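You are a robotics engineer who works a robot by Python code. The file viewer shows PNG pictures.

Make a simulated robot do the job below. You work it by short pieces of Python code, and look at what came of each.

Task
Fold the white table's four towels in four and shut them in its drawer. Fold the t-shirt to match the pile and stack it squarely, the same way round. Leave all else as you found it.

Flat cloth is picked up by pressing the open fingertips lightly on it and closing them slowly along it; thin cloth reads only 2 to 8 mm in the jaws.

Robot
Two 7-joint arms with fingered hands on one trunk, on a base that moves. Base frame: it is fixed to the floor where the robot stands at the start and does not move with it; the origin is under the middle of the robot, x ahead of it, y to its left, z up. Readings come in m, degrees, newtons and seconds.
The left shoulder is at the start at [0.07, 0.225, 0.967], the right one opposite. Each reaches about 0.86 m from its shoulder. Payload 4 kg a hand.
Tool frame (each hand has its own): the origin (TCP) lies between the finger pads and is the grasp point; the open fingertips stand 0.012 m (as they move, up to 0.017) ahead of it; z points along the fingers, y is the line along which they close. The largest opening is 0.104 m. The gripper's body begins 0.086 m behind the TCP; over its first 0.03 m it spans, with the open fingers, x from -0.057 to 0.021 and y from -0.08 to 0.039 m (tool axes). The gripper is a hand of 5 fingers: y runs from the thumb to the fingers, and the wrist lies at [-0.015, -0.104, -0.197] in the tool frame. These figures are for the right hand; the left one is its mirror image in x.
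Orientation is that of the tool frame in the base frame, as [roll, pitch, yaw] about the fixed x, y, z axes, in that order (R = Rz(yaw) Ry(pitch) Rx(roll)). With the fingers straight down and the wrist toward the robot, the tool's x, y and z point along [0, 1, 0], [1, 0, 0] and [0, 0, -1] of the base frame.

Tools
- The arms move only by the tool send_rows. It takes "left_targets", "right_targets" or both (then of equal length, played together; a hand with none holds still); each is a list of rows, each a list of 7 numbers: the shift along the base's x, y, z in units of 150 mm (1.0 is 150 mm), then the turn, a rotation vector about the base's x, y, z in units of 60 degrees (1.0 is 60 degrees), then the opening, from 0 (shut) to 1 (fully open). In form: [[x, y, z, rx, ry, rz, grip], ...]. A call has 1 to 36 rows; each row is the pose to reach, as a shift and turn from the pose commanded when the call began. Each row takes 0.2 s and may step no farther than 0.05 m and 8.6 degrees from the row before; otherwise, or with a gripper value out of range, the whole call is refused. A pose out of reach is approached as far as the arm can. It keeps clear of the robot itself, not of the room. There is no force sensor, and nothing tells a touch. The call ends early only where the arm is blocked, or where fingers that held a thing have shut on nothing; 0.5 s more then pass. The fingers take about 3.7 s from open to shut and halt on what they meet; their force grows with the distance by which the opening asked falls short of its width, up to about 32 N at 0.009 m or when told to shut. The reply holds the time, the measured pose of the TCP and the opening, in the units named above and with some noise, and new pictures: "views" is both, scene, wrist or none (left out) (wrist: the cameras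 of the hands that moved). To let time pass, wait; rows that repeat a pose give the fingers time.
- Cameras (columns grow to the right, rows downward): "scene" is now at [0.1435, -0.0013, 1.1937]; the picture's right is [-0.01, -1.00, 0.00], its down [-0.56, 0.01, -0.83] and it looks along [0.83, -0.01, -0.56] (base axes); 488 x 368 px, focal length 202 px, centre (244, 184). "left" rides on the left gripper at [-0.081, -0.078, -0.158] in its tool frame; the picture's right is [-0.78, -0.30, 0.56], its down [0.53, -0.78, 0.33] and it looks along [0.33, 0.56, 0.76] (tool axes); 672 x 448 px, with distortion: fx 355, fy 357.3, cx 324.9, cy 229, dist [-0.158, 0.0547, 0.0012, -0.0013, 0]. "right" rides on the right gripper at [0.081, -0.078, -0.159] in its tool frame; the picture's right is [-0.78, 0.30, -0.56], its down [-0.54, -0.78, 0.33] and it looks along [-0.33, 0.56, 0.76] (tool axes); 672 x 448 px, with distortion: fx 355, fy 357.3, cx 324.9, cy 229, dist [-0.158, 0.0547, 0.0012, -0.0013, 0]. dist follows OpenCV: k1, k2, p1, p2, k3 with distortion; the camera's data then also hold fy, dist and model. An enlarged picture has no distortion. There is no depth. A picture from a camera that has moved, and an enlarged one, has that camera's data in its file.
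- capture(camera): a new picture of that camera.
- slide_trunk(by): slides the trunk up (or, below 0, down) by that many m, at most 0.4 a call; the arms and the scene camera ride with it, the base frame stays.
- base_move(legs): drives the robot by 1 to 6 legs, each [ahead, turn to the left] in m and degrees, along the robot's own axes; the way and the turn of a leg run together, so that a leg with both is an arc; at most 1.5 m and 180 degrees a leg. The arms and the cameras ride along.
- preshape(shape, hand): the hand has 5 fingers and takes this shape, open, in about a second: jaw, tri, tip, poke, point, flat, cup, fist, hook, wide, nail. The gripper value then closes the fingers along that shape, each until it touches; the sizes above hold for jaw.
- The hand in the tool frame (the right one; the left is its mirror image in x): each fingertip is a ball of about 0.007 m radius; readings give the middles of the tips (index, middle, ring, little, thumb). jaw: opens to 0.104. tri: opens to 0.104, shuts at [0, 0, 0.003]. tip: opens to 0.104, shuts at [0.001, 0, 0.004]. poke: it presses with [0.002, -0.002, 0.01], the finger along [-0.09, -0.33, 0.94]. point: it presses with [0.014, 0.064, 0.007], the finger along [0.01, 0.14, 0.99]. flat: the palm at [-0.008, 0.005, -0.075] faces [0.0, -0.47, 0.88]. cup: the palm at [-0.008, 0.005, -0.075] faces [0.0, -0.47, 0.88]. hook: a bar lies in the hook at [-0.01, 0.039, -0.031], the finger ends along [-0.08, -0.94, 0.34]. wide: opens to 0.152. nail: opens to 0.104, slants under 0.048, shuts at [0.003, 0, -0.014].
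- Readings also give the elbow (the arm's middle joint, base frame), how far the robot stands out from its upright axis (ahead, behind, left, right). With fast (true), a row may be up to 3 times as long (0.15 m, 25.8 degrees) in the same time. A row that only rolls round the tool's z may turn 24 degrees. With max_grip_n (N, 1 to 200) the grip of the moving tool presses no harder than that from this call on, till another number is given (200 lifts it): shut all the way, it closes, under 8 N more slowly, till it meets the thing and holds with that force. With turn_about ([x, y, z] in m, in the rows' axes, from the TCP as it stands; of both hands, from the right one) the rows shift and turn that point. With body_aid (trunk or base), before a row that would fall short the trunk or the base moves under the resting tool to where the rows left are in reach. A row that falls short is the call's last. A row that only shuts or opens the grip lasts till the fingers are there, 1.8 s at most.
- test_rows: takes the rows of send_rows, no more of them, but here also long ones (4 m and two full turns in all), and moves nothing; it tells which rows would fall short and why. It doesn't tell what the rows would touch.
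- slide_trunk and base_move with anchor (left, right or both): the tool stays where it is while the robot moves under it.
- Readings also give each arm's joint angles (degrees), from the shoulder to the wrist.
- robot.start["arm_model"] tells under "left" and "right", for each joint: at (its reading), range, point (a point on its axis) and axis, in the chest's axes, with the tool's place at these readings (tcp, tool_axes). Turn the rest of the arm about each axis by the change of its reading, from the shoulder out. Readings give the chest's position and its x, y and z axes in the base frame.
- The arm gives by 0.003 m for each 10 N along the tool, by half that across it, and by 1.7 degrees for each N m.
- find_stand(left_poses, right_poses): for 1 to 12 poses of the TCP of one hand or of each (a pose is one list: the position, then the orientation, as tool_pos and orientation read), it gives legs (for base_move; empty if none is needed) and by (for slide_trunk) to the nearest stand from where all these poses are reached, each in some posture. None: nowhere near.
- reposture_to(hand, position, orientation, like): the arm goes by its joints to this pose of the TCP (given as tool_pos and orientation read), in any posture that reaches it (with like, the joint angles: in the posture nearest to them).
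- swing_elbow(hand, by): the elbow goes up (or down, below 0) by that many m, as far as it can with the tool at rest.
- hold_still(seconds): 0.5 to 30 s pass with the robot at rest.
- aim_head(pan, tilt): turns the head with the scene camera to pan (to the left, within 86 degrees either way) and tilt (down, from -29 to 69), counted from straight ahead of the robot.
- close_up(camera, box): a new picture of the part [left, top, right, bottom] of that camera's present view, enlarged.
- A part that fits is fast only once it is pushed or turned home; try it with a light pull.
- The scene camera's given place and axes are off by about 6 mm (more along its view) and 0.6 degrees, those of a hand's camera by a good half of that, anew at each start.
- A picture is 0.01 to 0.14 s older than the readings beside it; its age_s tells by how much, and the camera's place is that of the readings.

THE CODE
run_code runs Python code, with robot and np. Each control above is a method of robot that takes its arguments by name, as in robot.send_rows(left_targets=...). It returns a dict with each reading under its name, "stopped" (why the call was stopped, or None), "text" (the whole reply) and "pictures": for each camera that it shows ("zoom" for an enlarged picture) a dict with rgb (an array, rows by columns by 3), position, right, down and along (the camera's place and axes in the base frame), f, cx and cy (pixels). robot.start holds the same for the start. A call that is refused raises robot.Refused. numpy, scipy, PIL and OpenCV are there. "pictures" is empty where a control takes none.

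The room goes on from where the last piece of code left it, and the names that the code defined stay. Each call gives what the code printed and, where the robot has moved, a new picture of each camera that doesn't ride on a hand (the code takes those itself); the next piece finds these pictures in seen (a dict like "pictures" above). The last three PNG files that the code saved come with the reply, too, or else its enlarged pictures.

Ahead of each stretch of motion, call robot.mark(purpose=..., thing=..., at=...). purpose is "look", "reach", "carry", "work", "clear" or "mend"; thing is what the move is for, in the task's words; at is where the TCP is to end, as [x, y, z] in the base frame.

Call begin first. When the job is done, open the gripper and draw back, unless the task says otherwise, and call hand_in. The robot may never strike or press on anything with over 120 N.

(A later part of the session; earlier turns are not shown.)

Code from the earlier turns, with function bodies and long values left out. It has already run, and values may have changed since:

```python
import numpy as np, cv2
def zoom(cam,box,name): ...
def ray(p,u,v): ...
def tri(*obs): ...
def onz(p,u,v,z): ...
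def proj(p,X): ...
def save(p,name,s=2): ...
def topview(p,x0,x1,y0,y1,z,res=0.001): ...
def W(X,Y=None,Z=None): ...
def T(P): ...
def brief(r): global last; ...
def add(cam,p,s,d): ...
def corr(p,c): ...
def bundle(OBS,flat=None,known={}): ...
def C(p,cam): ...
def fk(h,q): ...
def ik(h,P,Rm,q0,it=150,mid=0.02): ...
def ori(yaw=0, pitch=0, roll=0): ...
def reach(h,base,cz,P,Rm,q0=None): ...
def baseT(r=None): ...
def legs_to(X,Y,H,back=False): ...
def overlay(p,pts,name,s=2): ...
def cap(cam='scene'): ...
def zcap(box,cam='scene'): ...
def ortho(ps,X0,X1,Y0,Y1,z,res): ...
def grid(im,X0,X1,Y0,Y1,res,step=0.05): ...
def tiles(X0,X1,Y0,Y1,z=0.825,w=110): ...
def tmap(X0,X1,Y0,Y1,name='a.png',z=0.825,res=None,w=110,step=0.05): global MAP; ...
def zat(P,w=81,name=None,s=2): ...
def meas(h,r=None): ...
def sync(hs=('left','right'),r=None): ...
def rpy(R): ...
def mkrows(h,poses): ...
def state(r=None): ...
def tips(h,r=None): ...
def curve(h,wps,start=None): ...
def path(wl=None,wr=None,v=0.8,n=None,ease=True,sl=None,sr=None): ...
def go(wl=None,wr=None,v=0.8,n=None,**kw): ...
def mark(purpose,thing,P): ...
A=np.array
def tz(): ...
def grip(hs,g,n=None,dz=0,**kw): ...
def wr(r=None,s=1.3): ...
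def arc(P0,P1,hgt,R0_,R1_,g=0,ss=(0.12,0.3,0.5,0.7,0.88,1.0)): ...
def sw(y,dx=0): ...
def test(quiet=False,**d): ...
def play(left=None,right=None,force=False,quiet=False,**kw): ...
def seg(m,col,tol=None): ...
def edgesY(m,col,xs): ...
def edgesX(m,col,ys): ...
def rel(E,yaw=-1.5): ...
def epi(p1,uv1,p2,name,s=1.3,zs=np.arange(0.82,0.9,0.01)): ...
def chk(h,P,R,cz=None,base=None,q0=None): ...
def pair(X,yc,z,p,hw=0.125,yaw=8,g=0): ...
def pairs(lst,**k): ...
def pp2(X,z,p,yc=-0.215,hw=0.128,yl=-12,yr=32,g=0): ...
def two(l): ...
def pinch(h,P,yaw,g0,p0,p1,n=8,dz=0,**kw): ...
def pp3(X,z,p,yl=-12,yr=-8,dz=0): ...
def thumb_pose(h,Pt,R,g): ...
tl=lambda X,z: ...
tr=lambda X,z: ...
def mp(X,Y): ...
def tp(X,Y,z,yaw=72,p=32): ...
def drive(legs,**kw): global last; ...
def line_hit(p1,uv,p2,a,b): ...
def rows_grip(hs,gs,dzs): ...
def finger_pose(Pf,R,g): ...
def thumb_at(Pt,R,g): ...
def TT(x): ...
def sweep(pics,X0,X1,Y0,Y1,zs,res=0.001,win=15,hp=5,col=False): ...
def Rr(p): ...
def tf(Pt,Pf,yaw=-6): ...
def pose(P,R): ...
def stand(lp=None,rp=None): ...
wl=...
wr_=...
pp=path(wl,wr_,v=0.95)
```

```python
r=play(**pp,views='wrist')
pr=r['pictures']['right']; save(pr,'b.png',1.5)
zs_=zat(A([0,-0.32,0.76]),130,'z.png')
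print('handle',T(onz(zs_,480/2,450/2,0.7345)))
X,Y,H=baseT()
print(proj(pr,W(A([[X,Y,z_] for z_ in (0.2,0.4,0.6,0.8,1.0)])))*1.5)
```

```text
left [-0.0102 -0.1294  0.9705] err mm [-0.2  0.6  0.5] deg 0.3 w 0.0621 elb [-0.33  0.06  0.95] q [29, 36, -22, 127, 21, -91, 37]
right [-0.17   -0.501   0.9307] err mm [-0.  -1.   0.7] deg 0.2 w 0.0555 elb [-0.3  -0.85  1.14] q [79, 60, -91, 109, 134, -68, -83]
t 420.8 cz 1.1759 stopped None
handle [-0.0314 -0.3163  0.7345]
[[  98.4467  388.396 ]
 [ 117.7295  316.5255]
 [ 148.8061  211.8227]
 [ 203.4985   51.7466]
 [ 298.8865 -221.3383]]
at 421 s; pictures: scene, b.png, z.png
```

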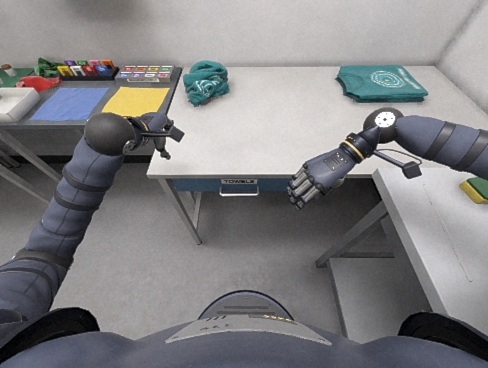

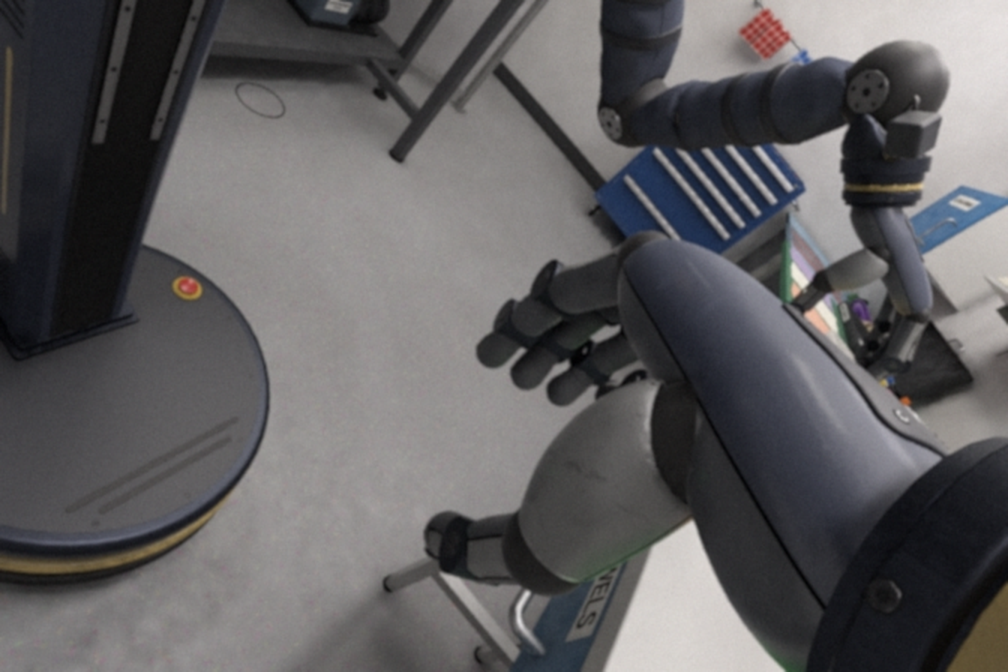

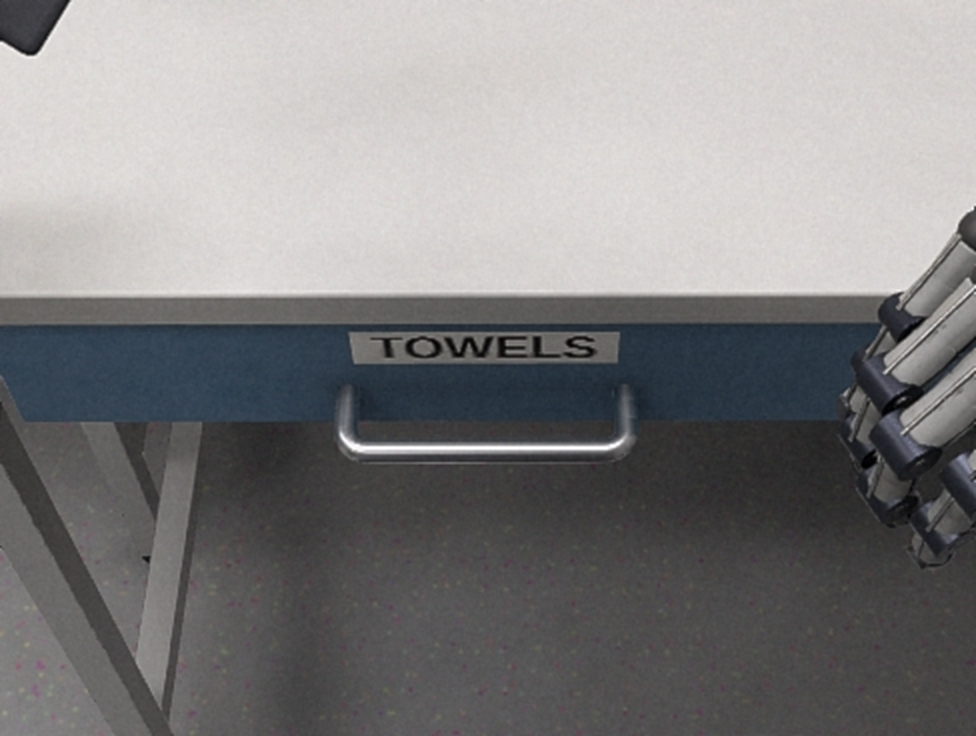

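```python
X,Y,H=baseT(); print(X,Y,H)
for z_ in (0.18,0.22,0.26,0.3):
    print(z_,'rim',[round(float(np.linalg.norm(T(onz(pr,u/1.5,v/1.5,z_))[:2]-[X,Y])),3) for u,v in [(268,400),(200,272),(100,545),(220,490)]],'mast',[(T(onz(pr,u/1.5,v/1.5,z_))[:2]-[X,Y]).round(3) for u,v in [(50,340),(128,314),(20,352),(136,320)]])
for dx in (-0.05,0,0.05,0.1,0.13):
  for dy in (-0.1,0,0.1):
    zz=np.arange(0.7,1.1,0.005); uv=proj(pr,W(A([[X+dx,Y+dy,z_] for z_ in zz]))); ok=(uv[:,1]>0)&(uv[:,0]>0)
    print(dx,dy,zz[ok].max() if ok.any() else None,end=' | ')
  print()
print(robot.start['arm_model']['right'])
```

```text
-0.5470089573031638 -0.3465700515481764 0.0
0.18 rim [0.283, 0.329, 0.236, 0.246] mast [array([-0.116, -0.015]), array([-0.118,  0.116]), array([-0.112, -0.059]), array([-0.102,  0.122])]
0.22 rim [0.268, 0.295, 0.246, 0.247] mast [array([-0.094, -0.027]), array([-0.096,  0.098]), array([-0.09, -0.07]), array([-0.081,  0.103])]
0.26 rim [0.254, 0.261, 0.256, 0.249] mast [array([-0.073, -0.04 ]), array([-0.075,  0.079]), array([-0.069, -0.081]), array([-0.06 ,  0.085])]
0.3 rim [0.242, 0.227, 0.266, 0.252] mast [array([-0.051, -0.053]), array([-0.053,  0.06 ]), array([-0.048, -0.091]), array([-0.039,  0.066])]
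-0.05 -0.1 0.79 | -0.05 0 0.81 | -0.05 0.1 0.8250000000000001 | 
0 -0.1 0.8300000000000001 | 0 0 0.8450000000000001 | 0 0.1 0.8650000000000001 | 
0.05 -0.1 0.8650000000000001 | 0.05 0 0.8850000000000001 | 0.05 0.1 0.9000000000000001 | 
0.1 -0.1 0.9050000000000001 | 0.1 0 0.9200000000000002 | 0.1 0.1 0.9400000000000002 | 
0.13 -0.1 0.9250000000000002 | 0.13 0 0.9450000000000002 | 0.13 0.1 0.9650000000000002 | 
{'at': [89.01, 47.51, -54.92, 99.66, -113.61, 98.63, -137.46], 'range': [[-66.0, 170.0], [-23.0, 147.0], [-147.0, 147.0], [2.0, 144.0], [-164.0, 164.0], [-115.0, 115.0], [-172.0, 172.0]], 'point': [[0.0698, -0.155, 0.0001], [0.0698, -0.225, 0.0001], [0.1367, -0.298, -0.0011], [0.305, -0.4573, 0.0076], [0.369, -0.4036, 0.0646], [0.4726, -0.2627, 0.1823], [0.5057, -0.2626, 0.1384]], 'axis': [[0.0, -1.0, 0.0], [-0.017, 0.0, -0.9999], [0.6754, -0.7374, -0.0115], [-0.4098, -0.3882, 0.8254], [0.4911, 0.6687, 0.5584], [-0.5402, 0.7366, -0.407], [0.602, 0.0003, -0.7985]], 'slides': [False, False, False, False, False, False, False], 'tcp': [0.577, -0.2476, -0.0149], 'tool_axes': [[-0.0005, 1.0, 0.0], [1.0, 0.0005, 0.0002], [0.0002, 0.0, -1.0]]}
at 421 s; pictures: none, as the robot has not moved
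```

```python
zs_=zat(A([0.52,-0.145,0.86]),71,'z.png')
pl=cap('left'); uv=proj(pl,W(A([[0.52,-0.145,0.86]])))[0]; print(uv)
zl=zcap([int(uv[0])-100,int(uv[1])-67,int(uv[0])+100,int(uv[1])+67],'left'); save(zl,'a.png',1.5)
zp=zat(A([0.55,-0.97,0.86]),111,'p.png')
```

```text
[325.8407  80.4776]
at 421 s; pictures: z.png, a.png, p.png
```

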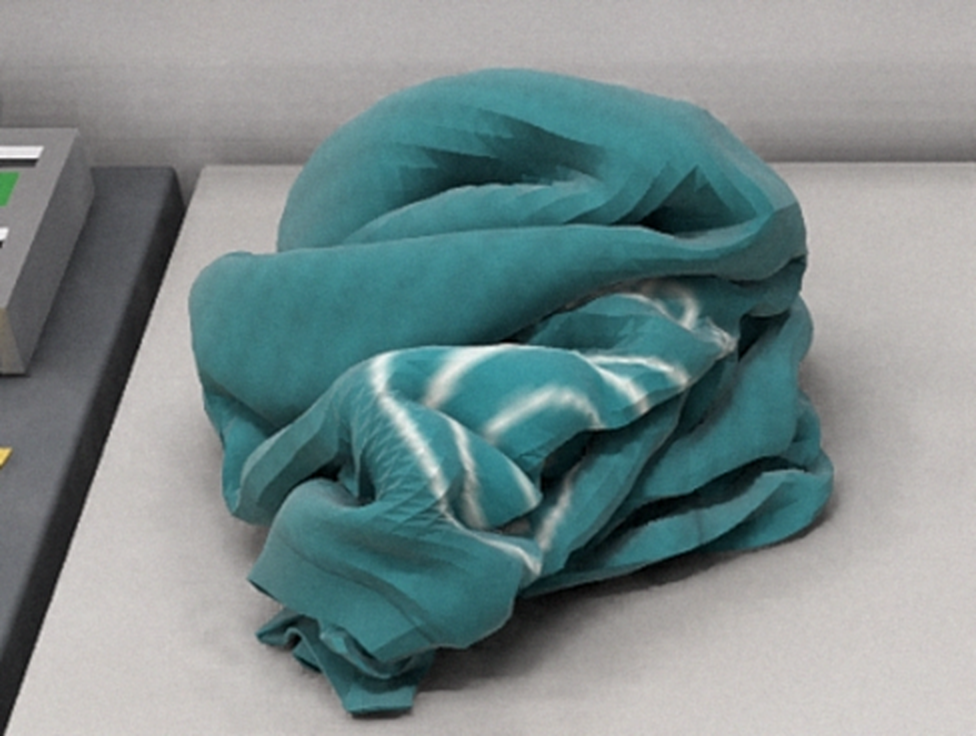

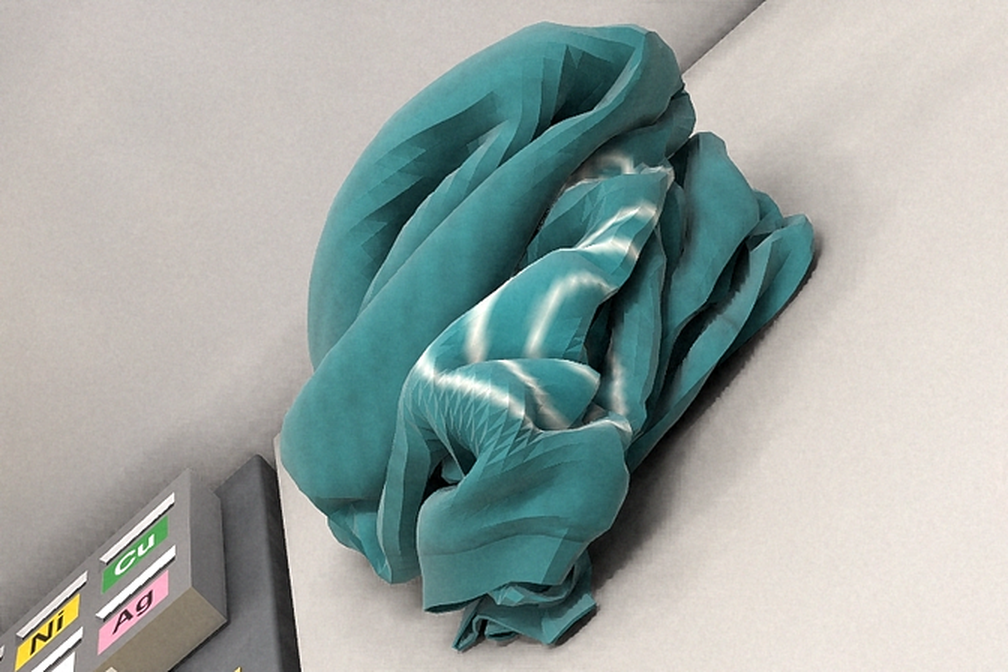

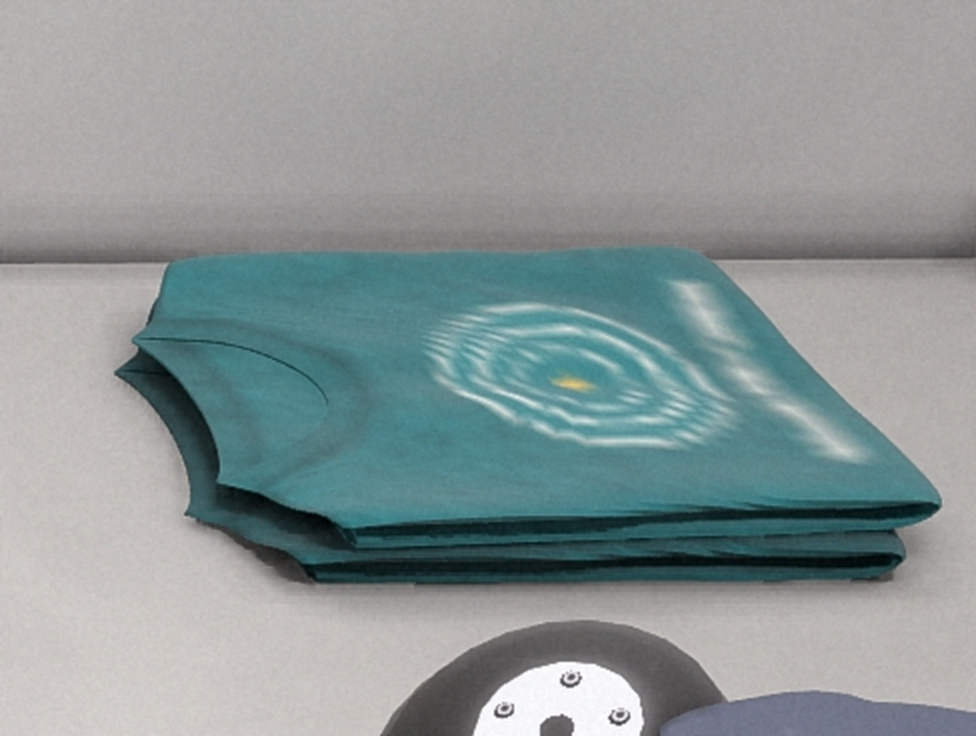

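```python
mark('reach','t-shirt',A([0.33,-0.13,0.97]))
wr_=[(A([-0.12,-0.54,0.97]),ori(60,18),0.55),(A([-0.05,-0.58,1.0]),ori(15,25),0.6)]
r=go(None,wr_,v=0.95,views='none')
r=drive([[0.34,0]])
state()
pl=cap('left'); save(pl,'a.png',1.5)
zs_=zat(A([0.48,-0.145,0.86]),91,'z.png')
```

```text
left [-0.0103 -0.1293  0.9703] err mm [-0.3  0.7  0.3] deg 0.4 w 0.0621 elb [-0.33  0.07  0.95] q [29, 36, -22, 127, 21, -91, 37]
right [-0.05   -0.5802  1.0003] err mm [-0.  -0.2  0.3] deg 0.4 w 0.0612 elb [-0.4  -0.89  1.16] q [82, 79, -91, 137, 28, -46, 68]
t 424.0 cz 1.176 stopped None
base [-0.2097 -0.3471 -0.3   ] stopped None
left [ 0.3283 -0.1319  0.9712] err mm [0. 0. 0.] deg 0.0 w 0.0621 elb [0.01 0.06 0.95] q [29, 36, -22, 127, 21, -91, 37]
right [ 0.2878 -0.5827  1.0008] err mm [0. 0. 0.] deg 0.0 w 0.0612 elb [-0.06 -0.89  1.16] q [82, 79, -91, 136, 28, -46, 68]
t 426.3 cz 1.1761 stopped None
at 426 s; pictures: scene, a.png, z.png
```

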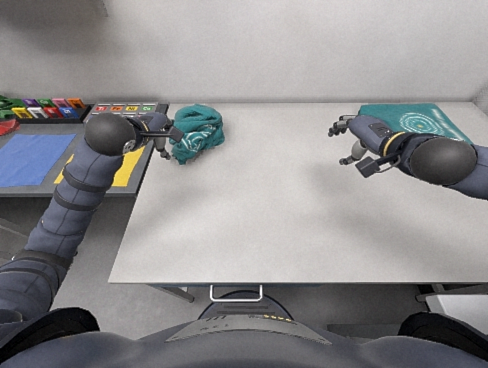

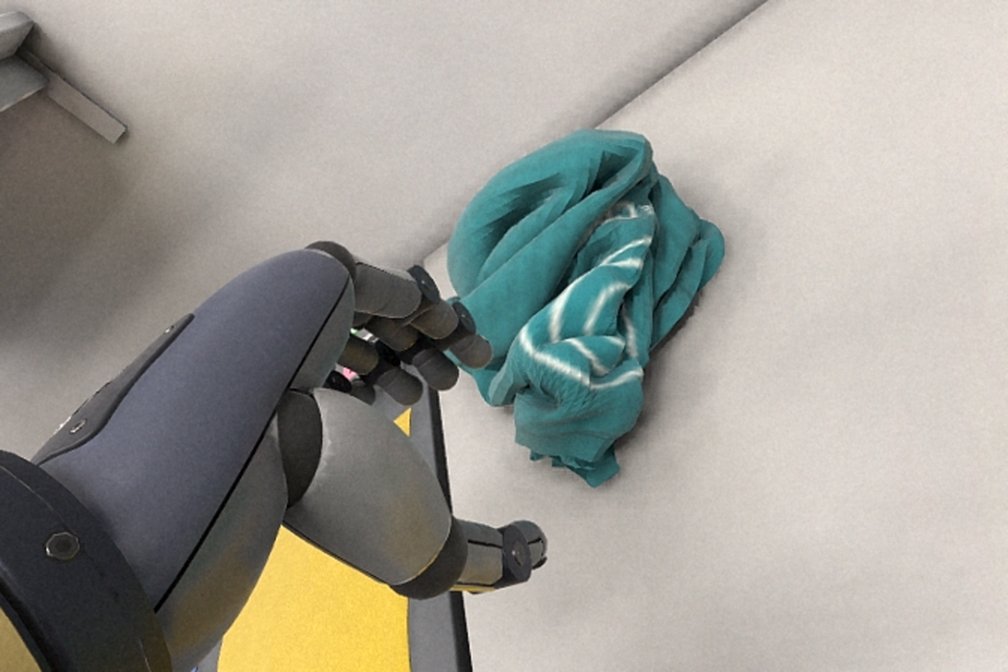

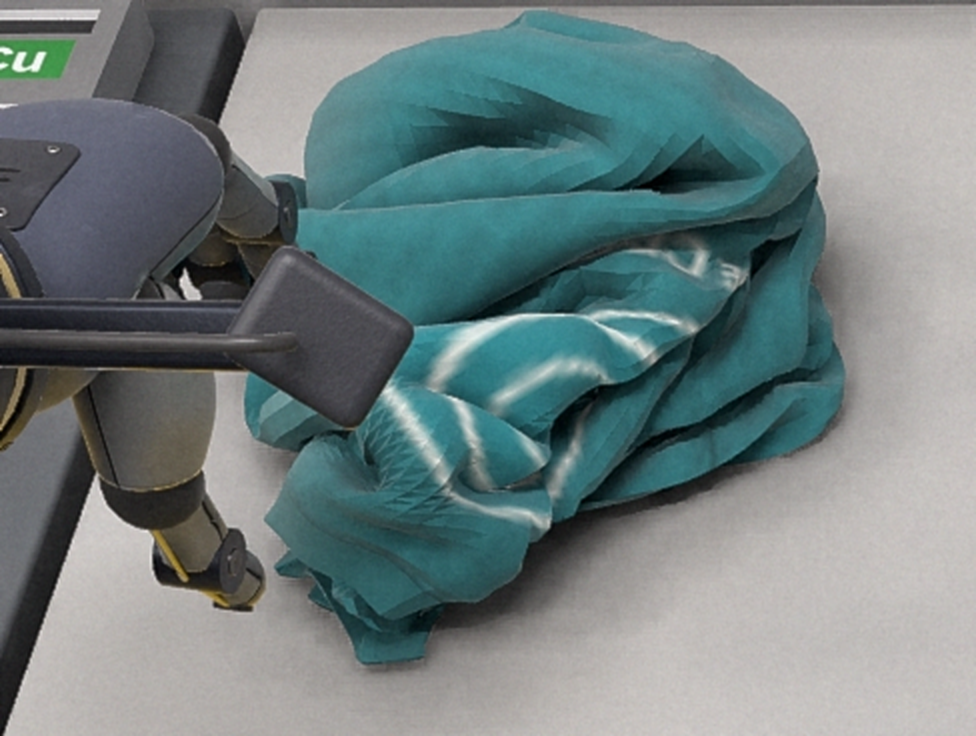

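```python
zl=zcap([320,245,450,332],'left'); save(zl,'a.png',1.5)
zs_=zat(A([0.42,-0.125,0.85]),45,'z.png')
zl2=zcap([285,70,500,290],'left'); save(zl2,'b.png',1.6)
```

```text
at 426 s; pictures: a.png, z.png, b.png
```

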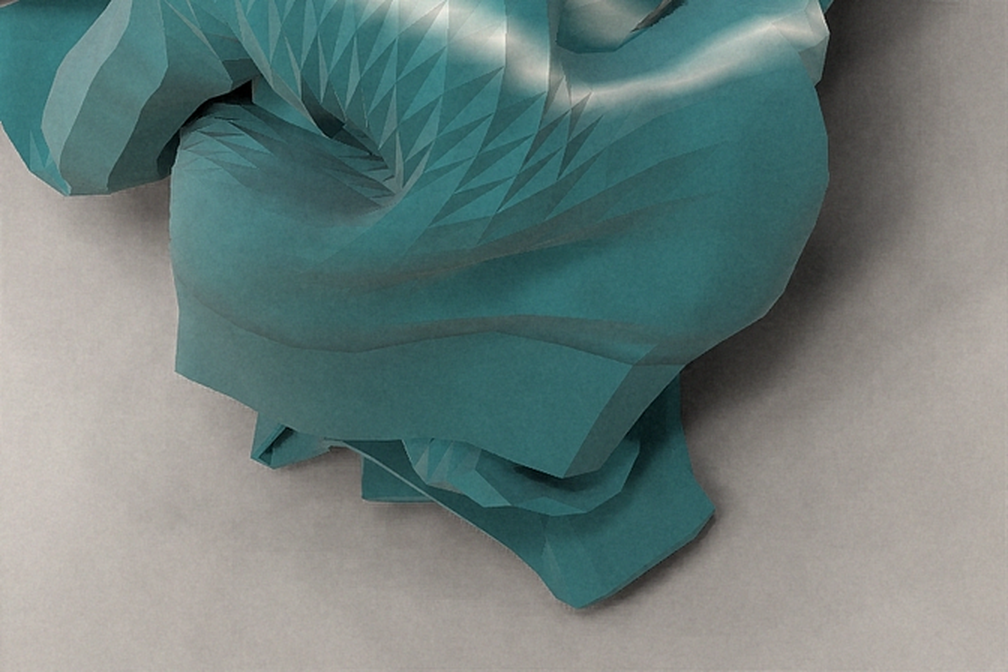

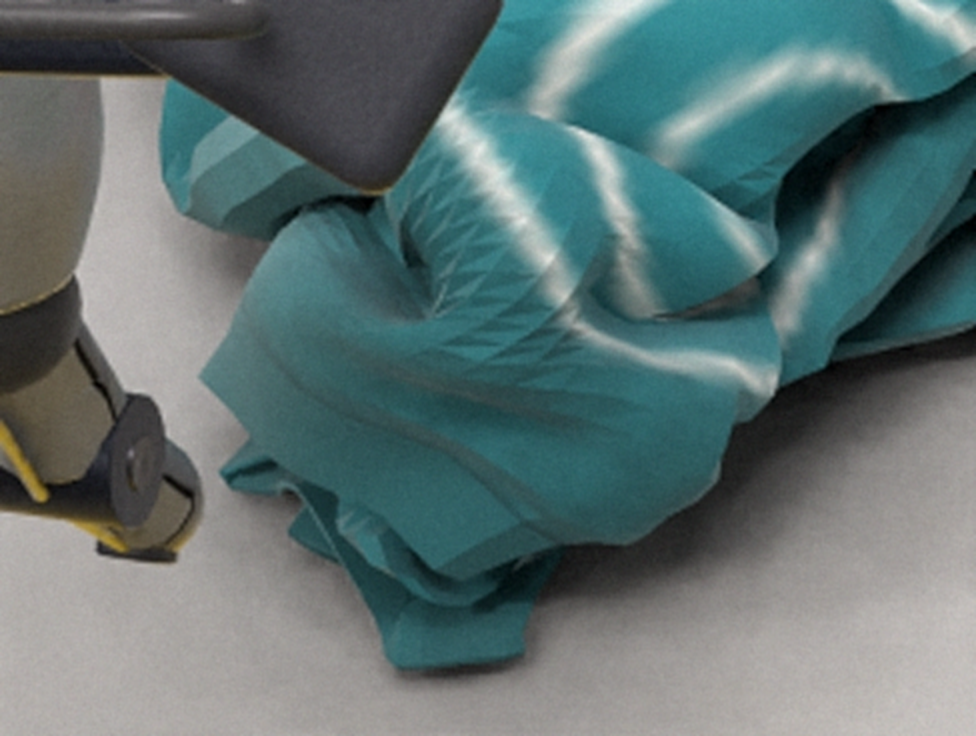

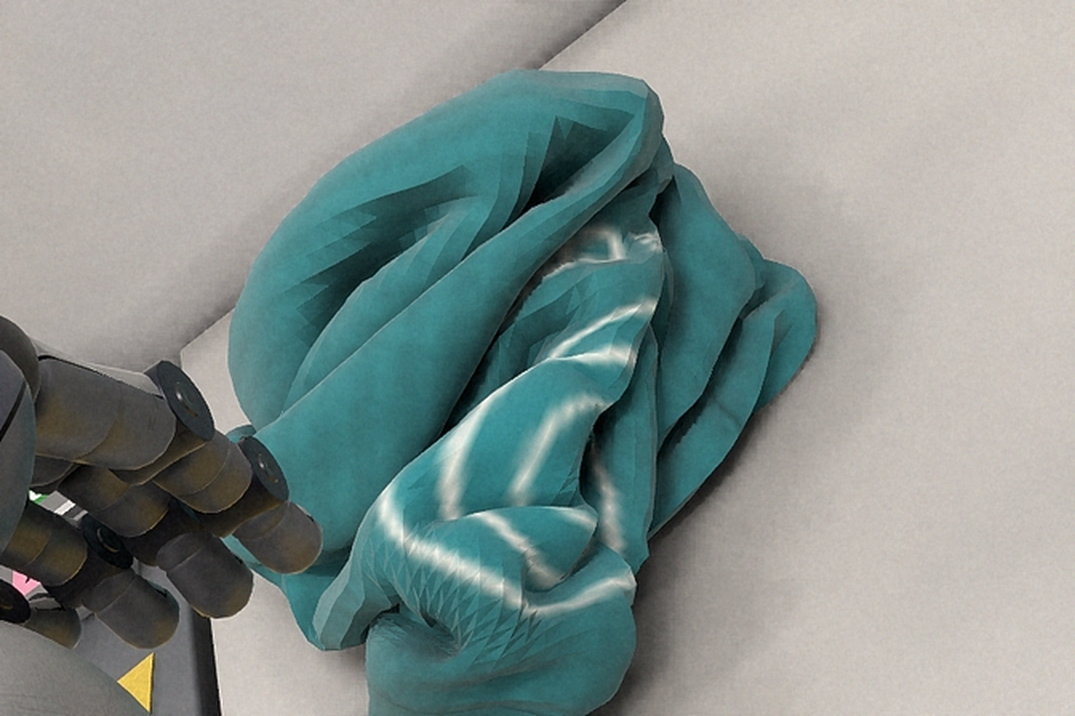

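```python
pts={'front neck left':((201,376),(176,371)),'front neck right':((442,572),(566,477)),'corner A':((220,474),(252,457)),'corner B':((398,666),(578,607)),'corner C':((522,655),(714,517)),'corner D':((289,535),(362,497)),'dimple':((438,315),(395,200)),'print':((574,318),(570,95))}
for k_,(a_,b_) in pts.items(): print(k_,TT(tri((zs_,a_[0]/2,a_[1]/2),(zl,b_[0]/1.5,b_[1]/1.5))))
```

```text
front neck left (array([ 0.4373, -0.0673,  0.8307]), [0.0009, 0.0009])
front neck right (array([ 0.3925, -0.1169,  0.8307]), [0.0006, 0.0006])
corner A (array([ 0.4324, -0.0659,  0.8114]), [0.0007, 0.0007])
corner B (array([ 0.3842, -0.1076,  0.8167]), [0.0004, 0.0004])
corner C (array([ 0.3866, -0.1281,  0.8168]), [0.0002, 0.0002])
corner D (array([ 0.4152, -0.0824,  0.8146]), [0.0006, 0.0006])
dimple (array([ 0.4091, -0.1236,  0.873 ]), [0.0011, 0.0011])
print (array([ 0.4078, -0.1471,  0.8741]), [0.0003, 0.0003])
at 426 s; pictures: none, as the robot has not moved
```

```python
for k_,z_ in (('corner A',0.826),('corner B',0.826),('corner C',0.826),('corner D',0.826),('front neck left',0.845),('front neck right',0.845),('dimple',0.885)):
    a_,b_=pts[k_]; print(k_,T(onz(zl,b_[0]/1.5,b_[1]/1.5,z_)).round(4),T(onz(zs_,a_[0]/2,a_[1]/2,z_)).round(4))
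Rc=ori(-35,20)
for g in (0.6,):
    e=thumb_at([0.372,-0.082,0.8315],Rc,g); print(e[0], e[0]+Rc[:,1]*(0.007+0.052*g))
```

```text
corner A [ 0.4218 -0.0724  0.826 ] [ 0.4186 -0.074   0.826 ]
corner B [ 0.3787 -0.1106  0.826 ] [ 0.3764 -0.112   0.826 ]
corner C [ 0.381  -0.1306  0.826 ] [ 0.3788 -0.1319  0.826 ]
corner D [ 0.4075 -0.0868  0.826 ] [ 0.4049 -0.0884  0.826 ]
front neck left [ 0.4261 -0.074   0.845 ] [ 0.4229 -0.0756  0.845 ]
front neck right [ 0.3831 -0.1213  0.845 ] [ 0.38   -0.1235  0.845 ]
dimple [ 0.3988 -0.1272  0.885 ] [ 0.3974 -0.13    0.885 ]
[ 0.4013 -0.1025  0.8477] [ 0.4307 -0.1231  0.8608]
at 426 s; pictures: none, as the robot has not moved
```

```python
mark('reach','t-shirt',A([0.41,-0.107,0.84]))
Rc=ori(-40,24)
e=thumb_at([0.386,-0.087,0.8325],Rc,0.55)
wl=[(e[0]+A([-0.02,0.0,0.075]),ori(-28,22),0.57),(e[0]+A([0,0,0.03]),Rc,0.55)]
r=go(wl,None,v=0.7,views='none')
sync()
r=go([e],None,n=4,views='wrist')
print(tips('left'))
save(r['pictures']['left'],'a.png',1.3)
rows=[]
for i,g in enumerate(np.linspace(0.5,0,11)):
    s=min(1,(i+1)/9)
    rows.append(thumb_at(A([0.386,-0.087,0.8315])+s*A([0.022,-0.018,0.0]),ori(-40,24-10*s),g))
r=play(left=rows,views='wrist',max_grip_n=200)
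print(tips('left'))
save(r['pictures']['left'],'b.png',1.3)
```

```text
left [ 0.4117 -0.1074  0.8796] err mm [ 1.   0.3 -0.5] deg 0.4 w 0.0577 elb [-0.01  0.1   0.96] q [27, 43, -22, 92, 75, -46, -30]
right [ 0.2894 -0.5824  0.9998] err mm [ 1.5  0.3 -1. ] deg 0.1 w 0.0612 elb [-0.06 -0.89  1.16] q [82, 79, -91, 136, 28, -46, 68]
t 428.1 cz 1.176 stopped None
left [ 0.4108 -0.1083  0.8503] err mm [ 0.1 -0.6  0.2] deg 0.4 w 0.0569 elb [-0.01  0.09  0.96] q [25, 41, -22, 89, 76, -44, -34]
right [ 0.2893 -0.5824  0.9998] err mm [-0.1  0.   0. ] deg 0.0 w 0.0612 elb [-0.06 -0.89  1.16] q [82, 79, -91, 136, 28, -46, 68]
t 429.9 cz 1.176 stopped None
[[ 0.4335 -0.1349  0.8609]
 [ 0.445  -0.1224  0.8608]
 [ 0.4538 -0.1081  0.8653]
 [ 0.4607 -0.0953  0.8765]
 [ 0.3864 -0.0878  0.8337]]
left [ 0.4148 -0.1116  0.8427] err mm [ 1.4 -2.   6.4] deg 1.1 w 0.0163 elb [0.01 0.08 0.97] q [31, 40, -27, 87, 69, -52, -27]
right [ 0.2885 -0.583   1.    ] err mm [-0.9 -0.6  0.2] deg 0.1 w 0.0612 elb [-0.06 -0.89  1.16] q [82, 79, -91, 136, 28, -46, 68]
t 432.7 cz 1.176 stopped None
[[ 0.4242 -0.1304  0.8437]
 [ 0.434  -0.1138  0.8438]
 [ 0.4434 -0.1004  0.8452]
 [ 0.4491 -0.0856  0.859 ]
 [ 0.4117 -0.1127  0.8445]]
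at 433 s; pictures: scene, a.png, b.png
```

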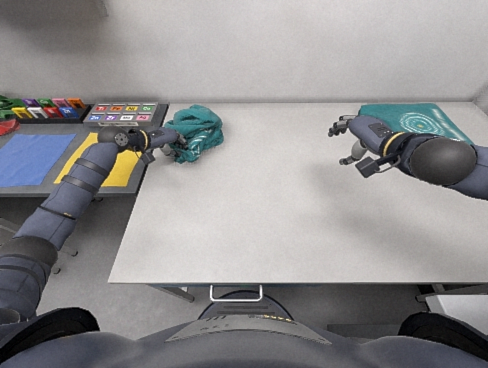

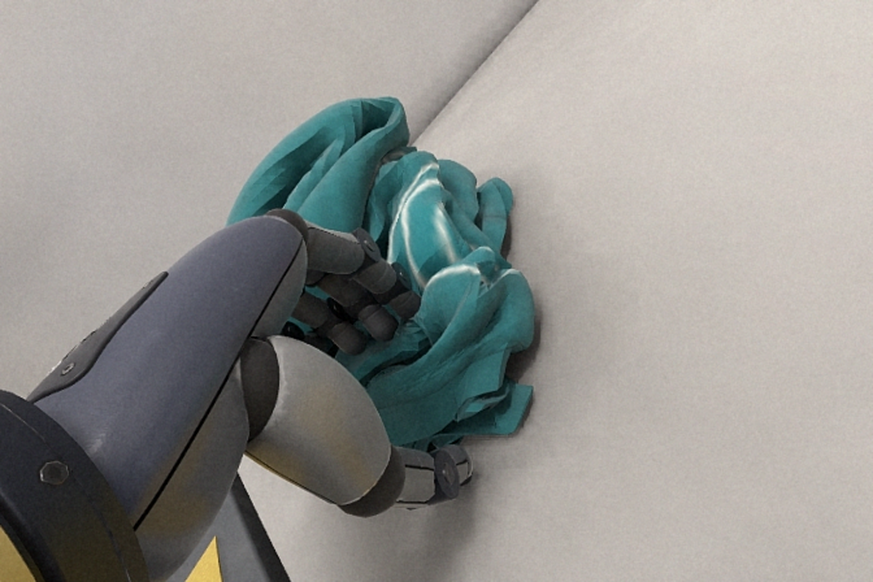

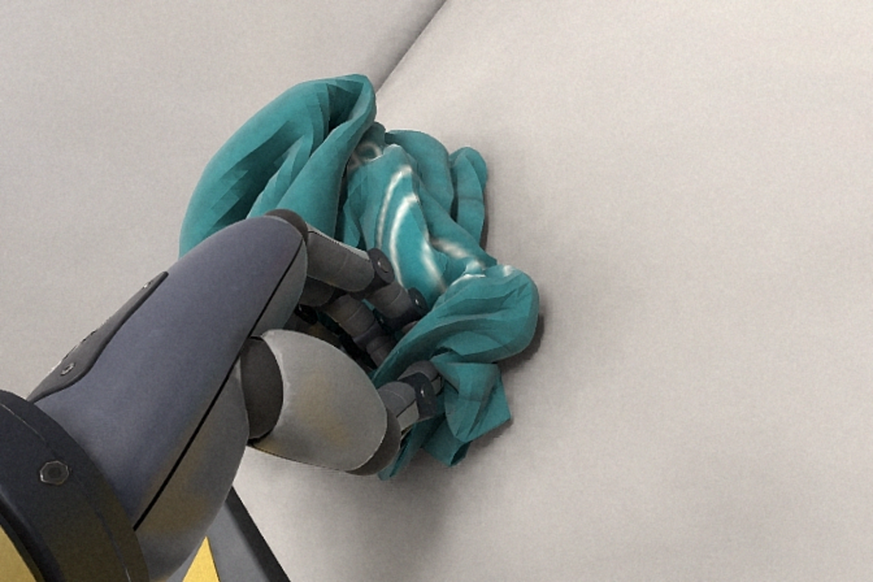

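```python
mark('carry','t-shirt',A([0.42,-0.33,1.63]))
sync()
wl=[(A([0.42,-0.125,0.92]),ori(-38,18),0),(A([0.44,-0.18,1.10]),ori(-32,36),0),(A([0.44,-0.26,1.38]),ori(-25,60),0),(A([0.42,-0.33,1.63]),ori(-20,78),0)]
r=go(wl,None,v=0.8,views='wrist')
save(r['pictures']['left'],'a.png',1.0)
r=robot.aim_head(pan=0,tilt=16); last=r
p=cap('scene'); save(p,'s.png',2)
save(cap('right'),'b.png',1.3)
```

```text
left [ 0.4187 -0.3291  1.6237] err mm [-1.3  0.9 -6.3] deg 1.0 w 0.0062 elb [ 0.17 -0.09  1.3 ] q [109, 8, -35, 72, 22, -53, 33]
right [ 0.2896 -0.5824  0.9997] err mm [ 1.1  0.6 -0.3] deg 0.1 w 0.0612 elb [-0.06 -0.89  1.16] q [82, 79, -91, 136, 28, -46, 68]
t 438.1 cz 1.176 stopped None
at 440 s; pictures: scene, a.png, s.png, b.png
```

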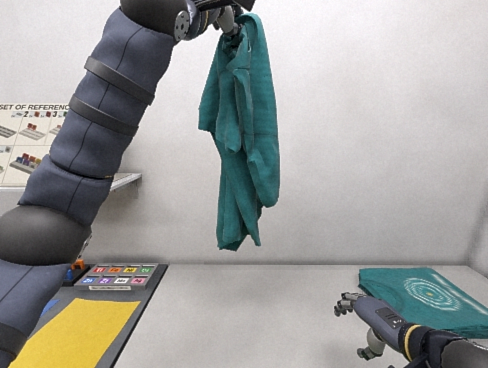

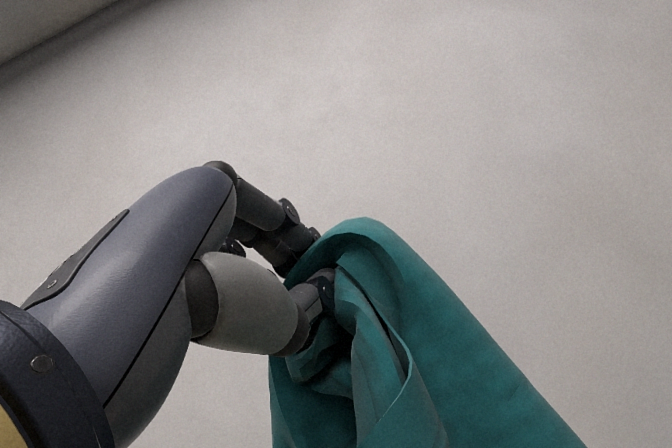

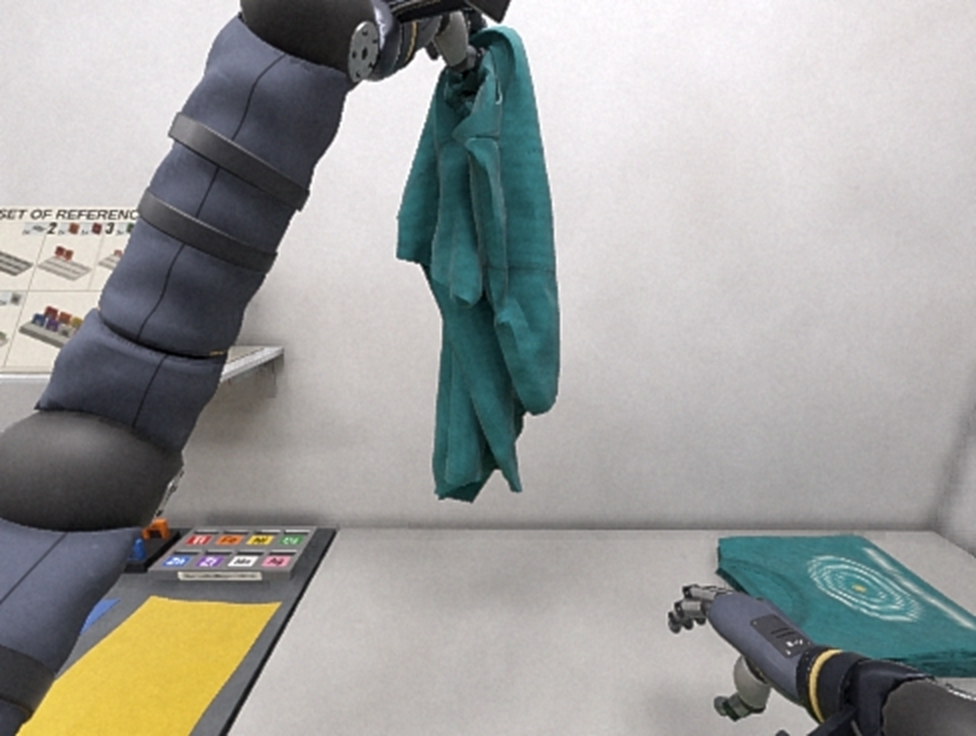

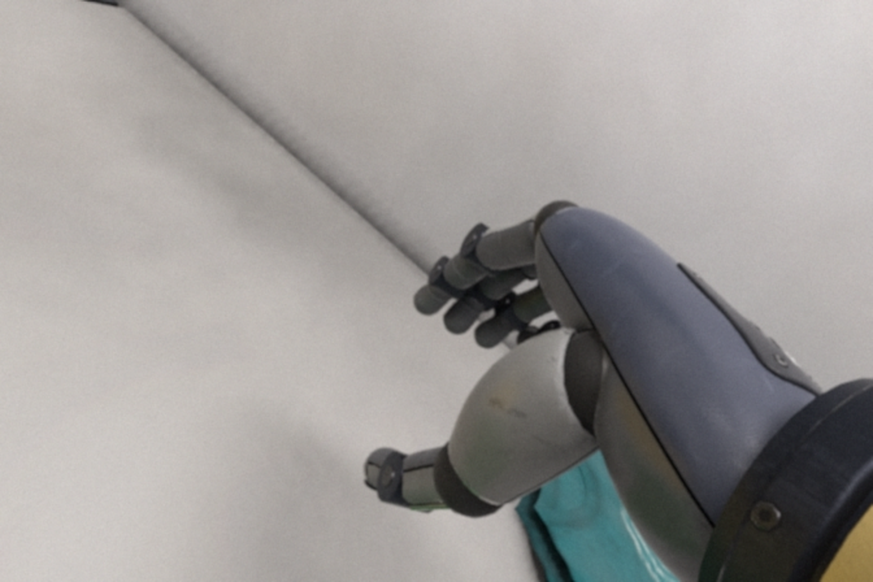

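```python
z1=zcap([175,5,305,103],'scene'); save(z1,'z1.png',2)
z2=zcap([175,85,305,183],'scene'); save(z2,'z2.png',2)
z3=zcap([175,160,305,258],'scene'); save(z3,'z3.png',2)
def onX(p,u,v,X_):
    o=T(A(p['position'])); q=T(onz(p,u,v,o[2]-0.1 )); d_=q-o
    return o+d_*(X_-o[0])/d_[0]
p=cap('scene')
for uv in [(228,250),(258,245),(272,206),(232,152),(203,130)]: print(uv,onX(p,*uv,0.43).round(3))
```

```text
(228, 250) [ 0.43  -0.299  1.11 ]
(258, 245) [ 0.43  -0.381  1.127]
(272, 206) [ 0.43  -0.415  1.241]
(232, 152) [ 0.43  -0.313  1.38 ]
(203, 130) [ 0.43  -0.245  1.431]
at 440 s; pictures: z1.png, z2.png, z3.png
```

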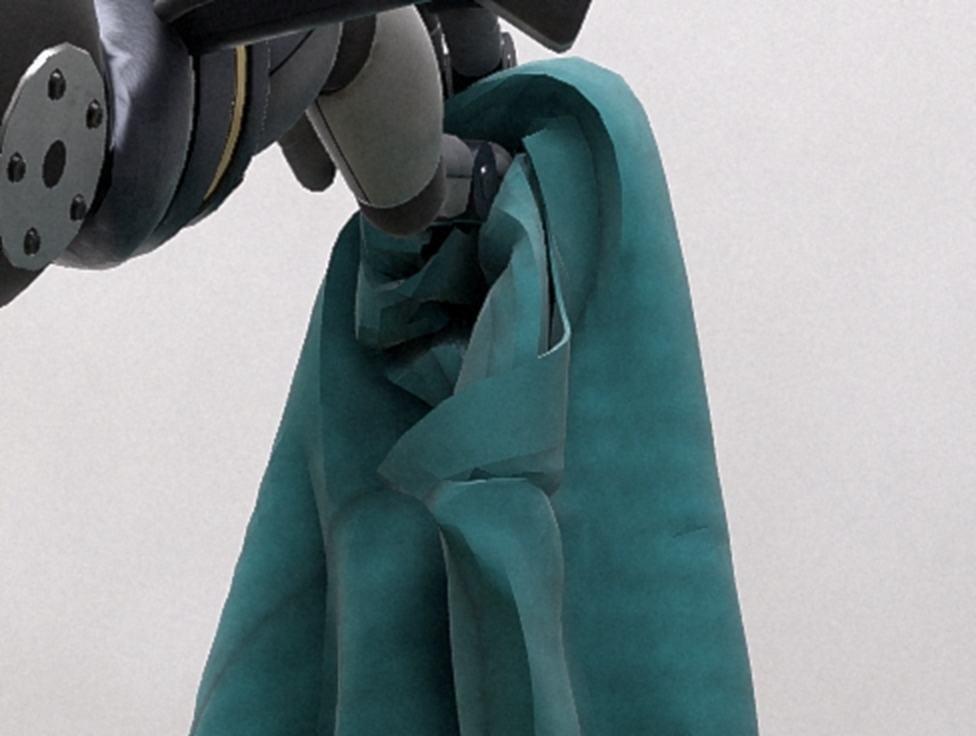

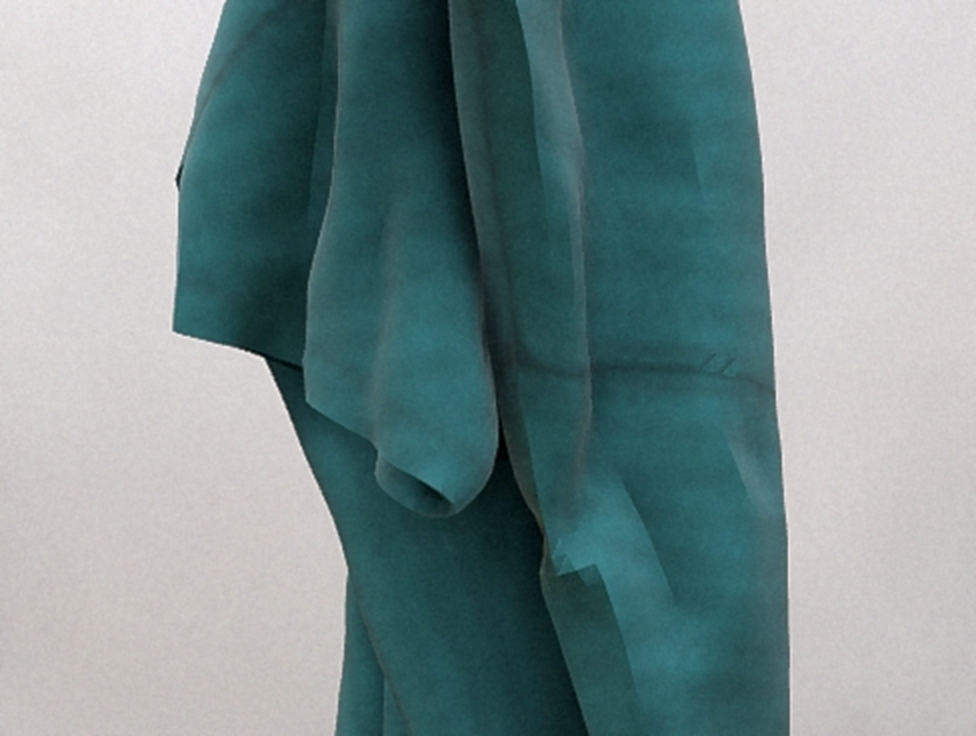

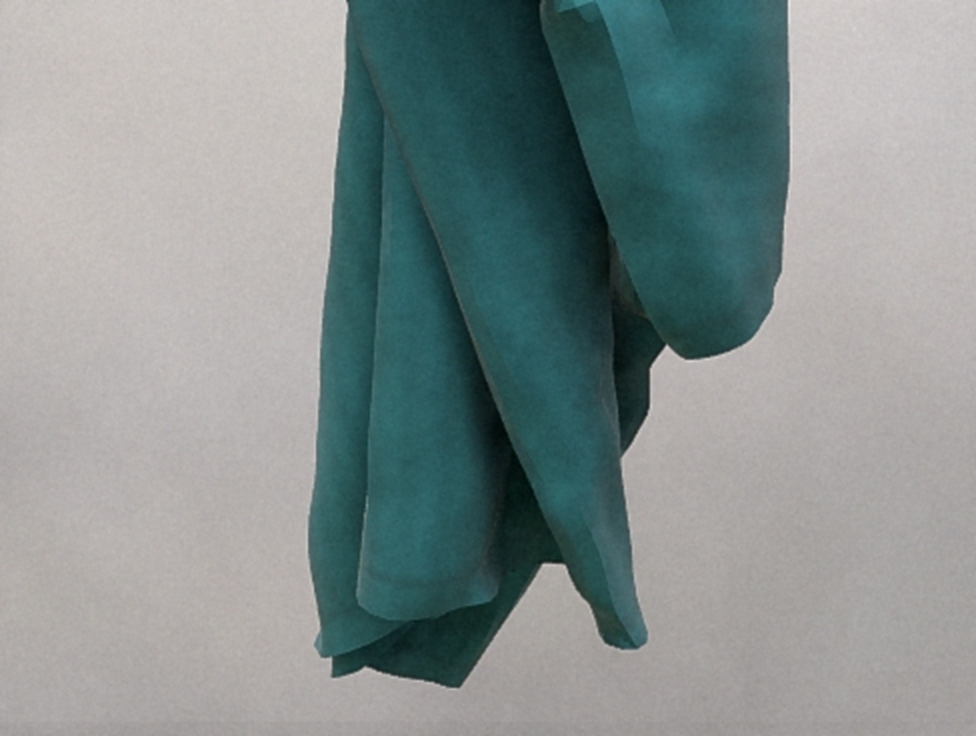

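```python
def side(yaw,elev=0,h='right',tw=0):
    a_=A([np.cos(np.radians(yaw))*np.cos(np.radians(elev)),np.sin(np.radians(yaw))*np.cos(np.radians(elev)),np.sin(np.radians(elev))])
    up=A([0,0,1.])-a_*a_[2]; up/=np.linalg.norm(up)
    x_=up if h=='right' else -up
    R=np.stack([x_,np.cross(a_,x_),a_],1)
    c,s=np.cos(np.radians(tw)),np.sin(np.radians(tw))
    return R@A([[c,-s,0],[s,c,0],[0,0,1]])
sync()
mark('reach','t-shirt hem corner',A([0.41,-0.378,1.14]))
Rs=side(65,-5)
wr_=[(A([0.355,-0.475,1.135]),Rs,0.5)]
pp=path(None,wr_,v=0.9); print(len(pp['right']),test(**pp))
r=play(**pp,views='wrist')
pr=r['pictures']['right']; save(pr,'b.png',1.4)
z3=zcap([175,160,305,258],'scene'); save(z3,'z3.png',2)
```

```text
12 True
left [ 0.4183 -0.3293  1.624 ] err mm [-0.2 -0.   0.2] deg 0.1 w 0.0062 elb [ 0.17 -0.09  1.3 ] q [109, 8, -35, 72, 22, -53, 33]
right [ 0.3547 -0.4751  1.1349] err mm [-0.3 -0.1 -0.1] deg 0.2 w 0.0525 elb [-0.   -0.86  1.1 ] q [59, 64, -62, 127, 9, -33, 156]
t 443.0 cz 1.1761 stopped None
at 443 s; pictures: scene, b.png, z3.png
```

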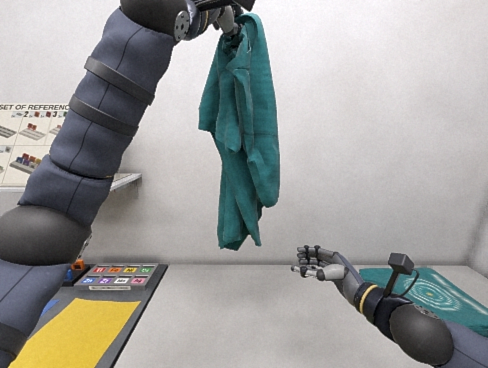

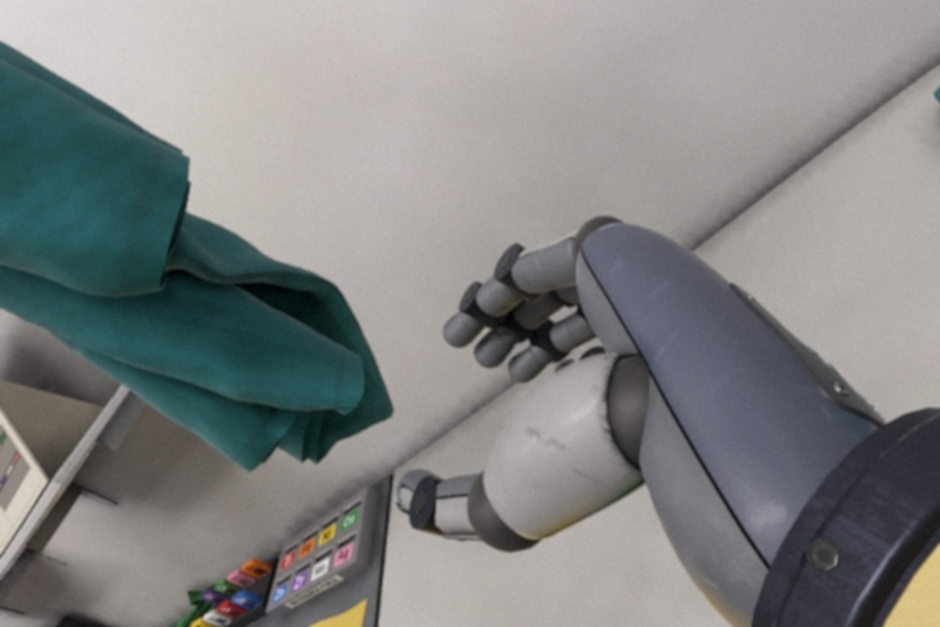

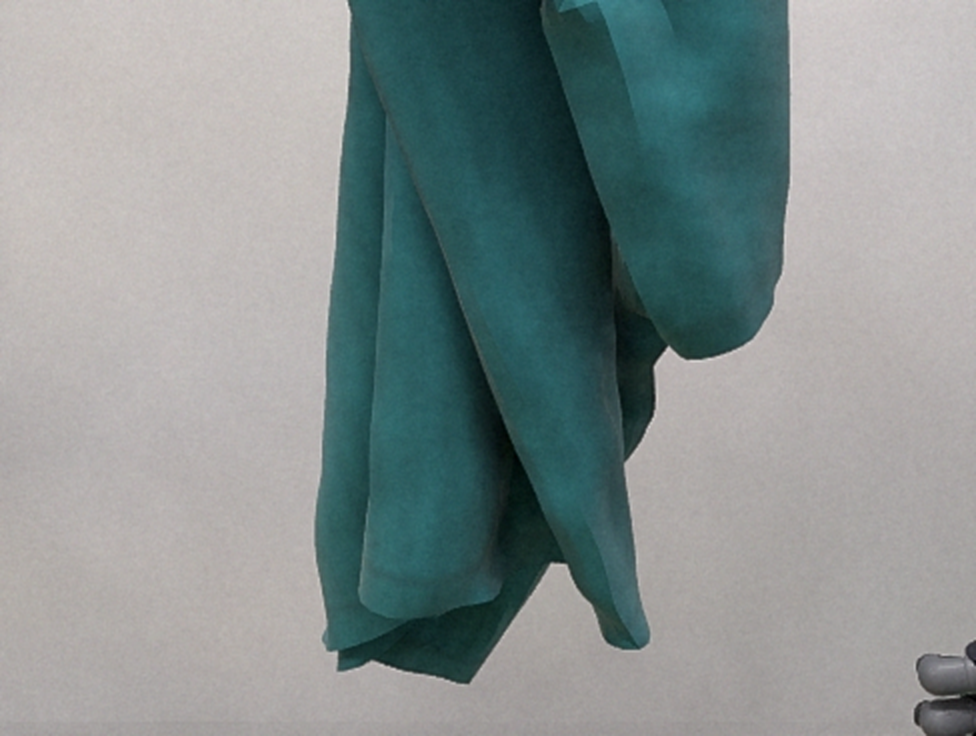

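```python
zr=zcap([80,130,330,350],'right'); save(zr,'b.png',1.5)
epi(z3,[(630/2,648/2),(469/2,683/2),(690/2,358/2),(400/2,617/2)],zr,'e.png',s=1.5,zs=np.arange(1.02,1.30,0.02))
```

```text
at 443 s; pictures: b.png, e.png
```

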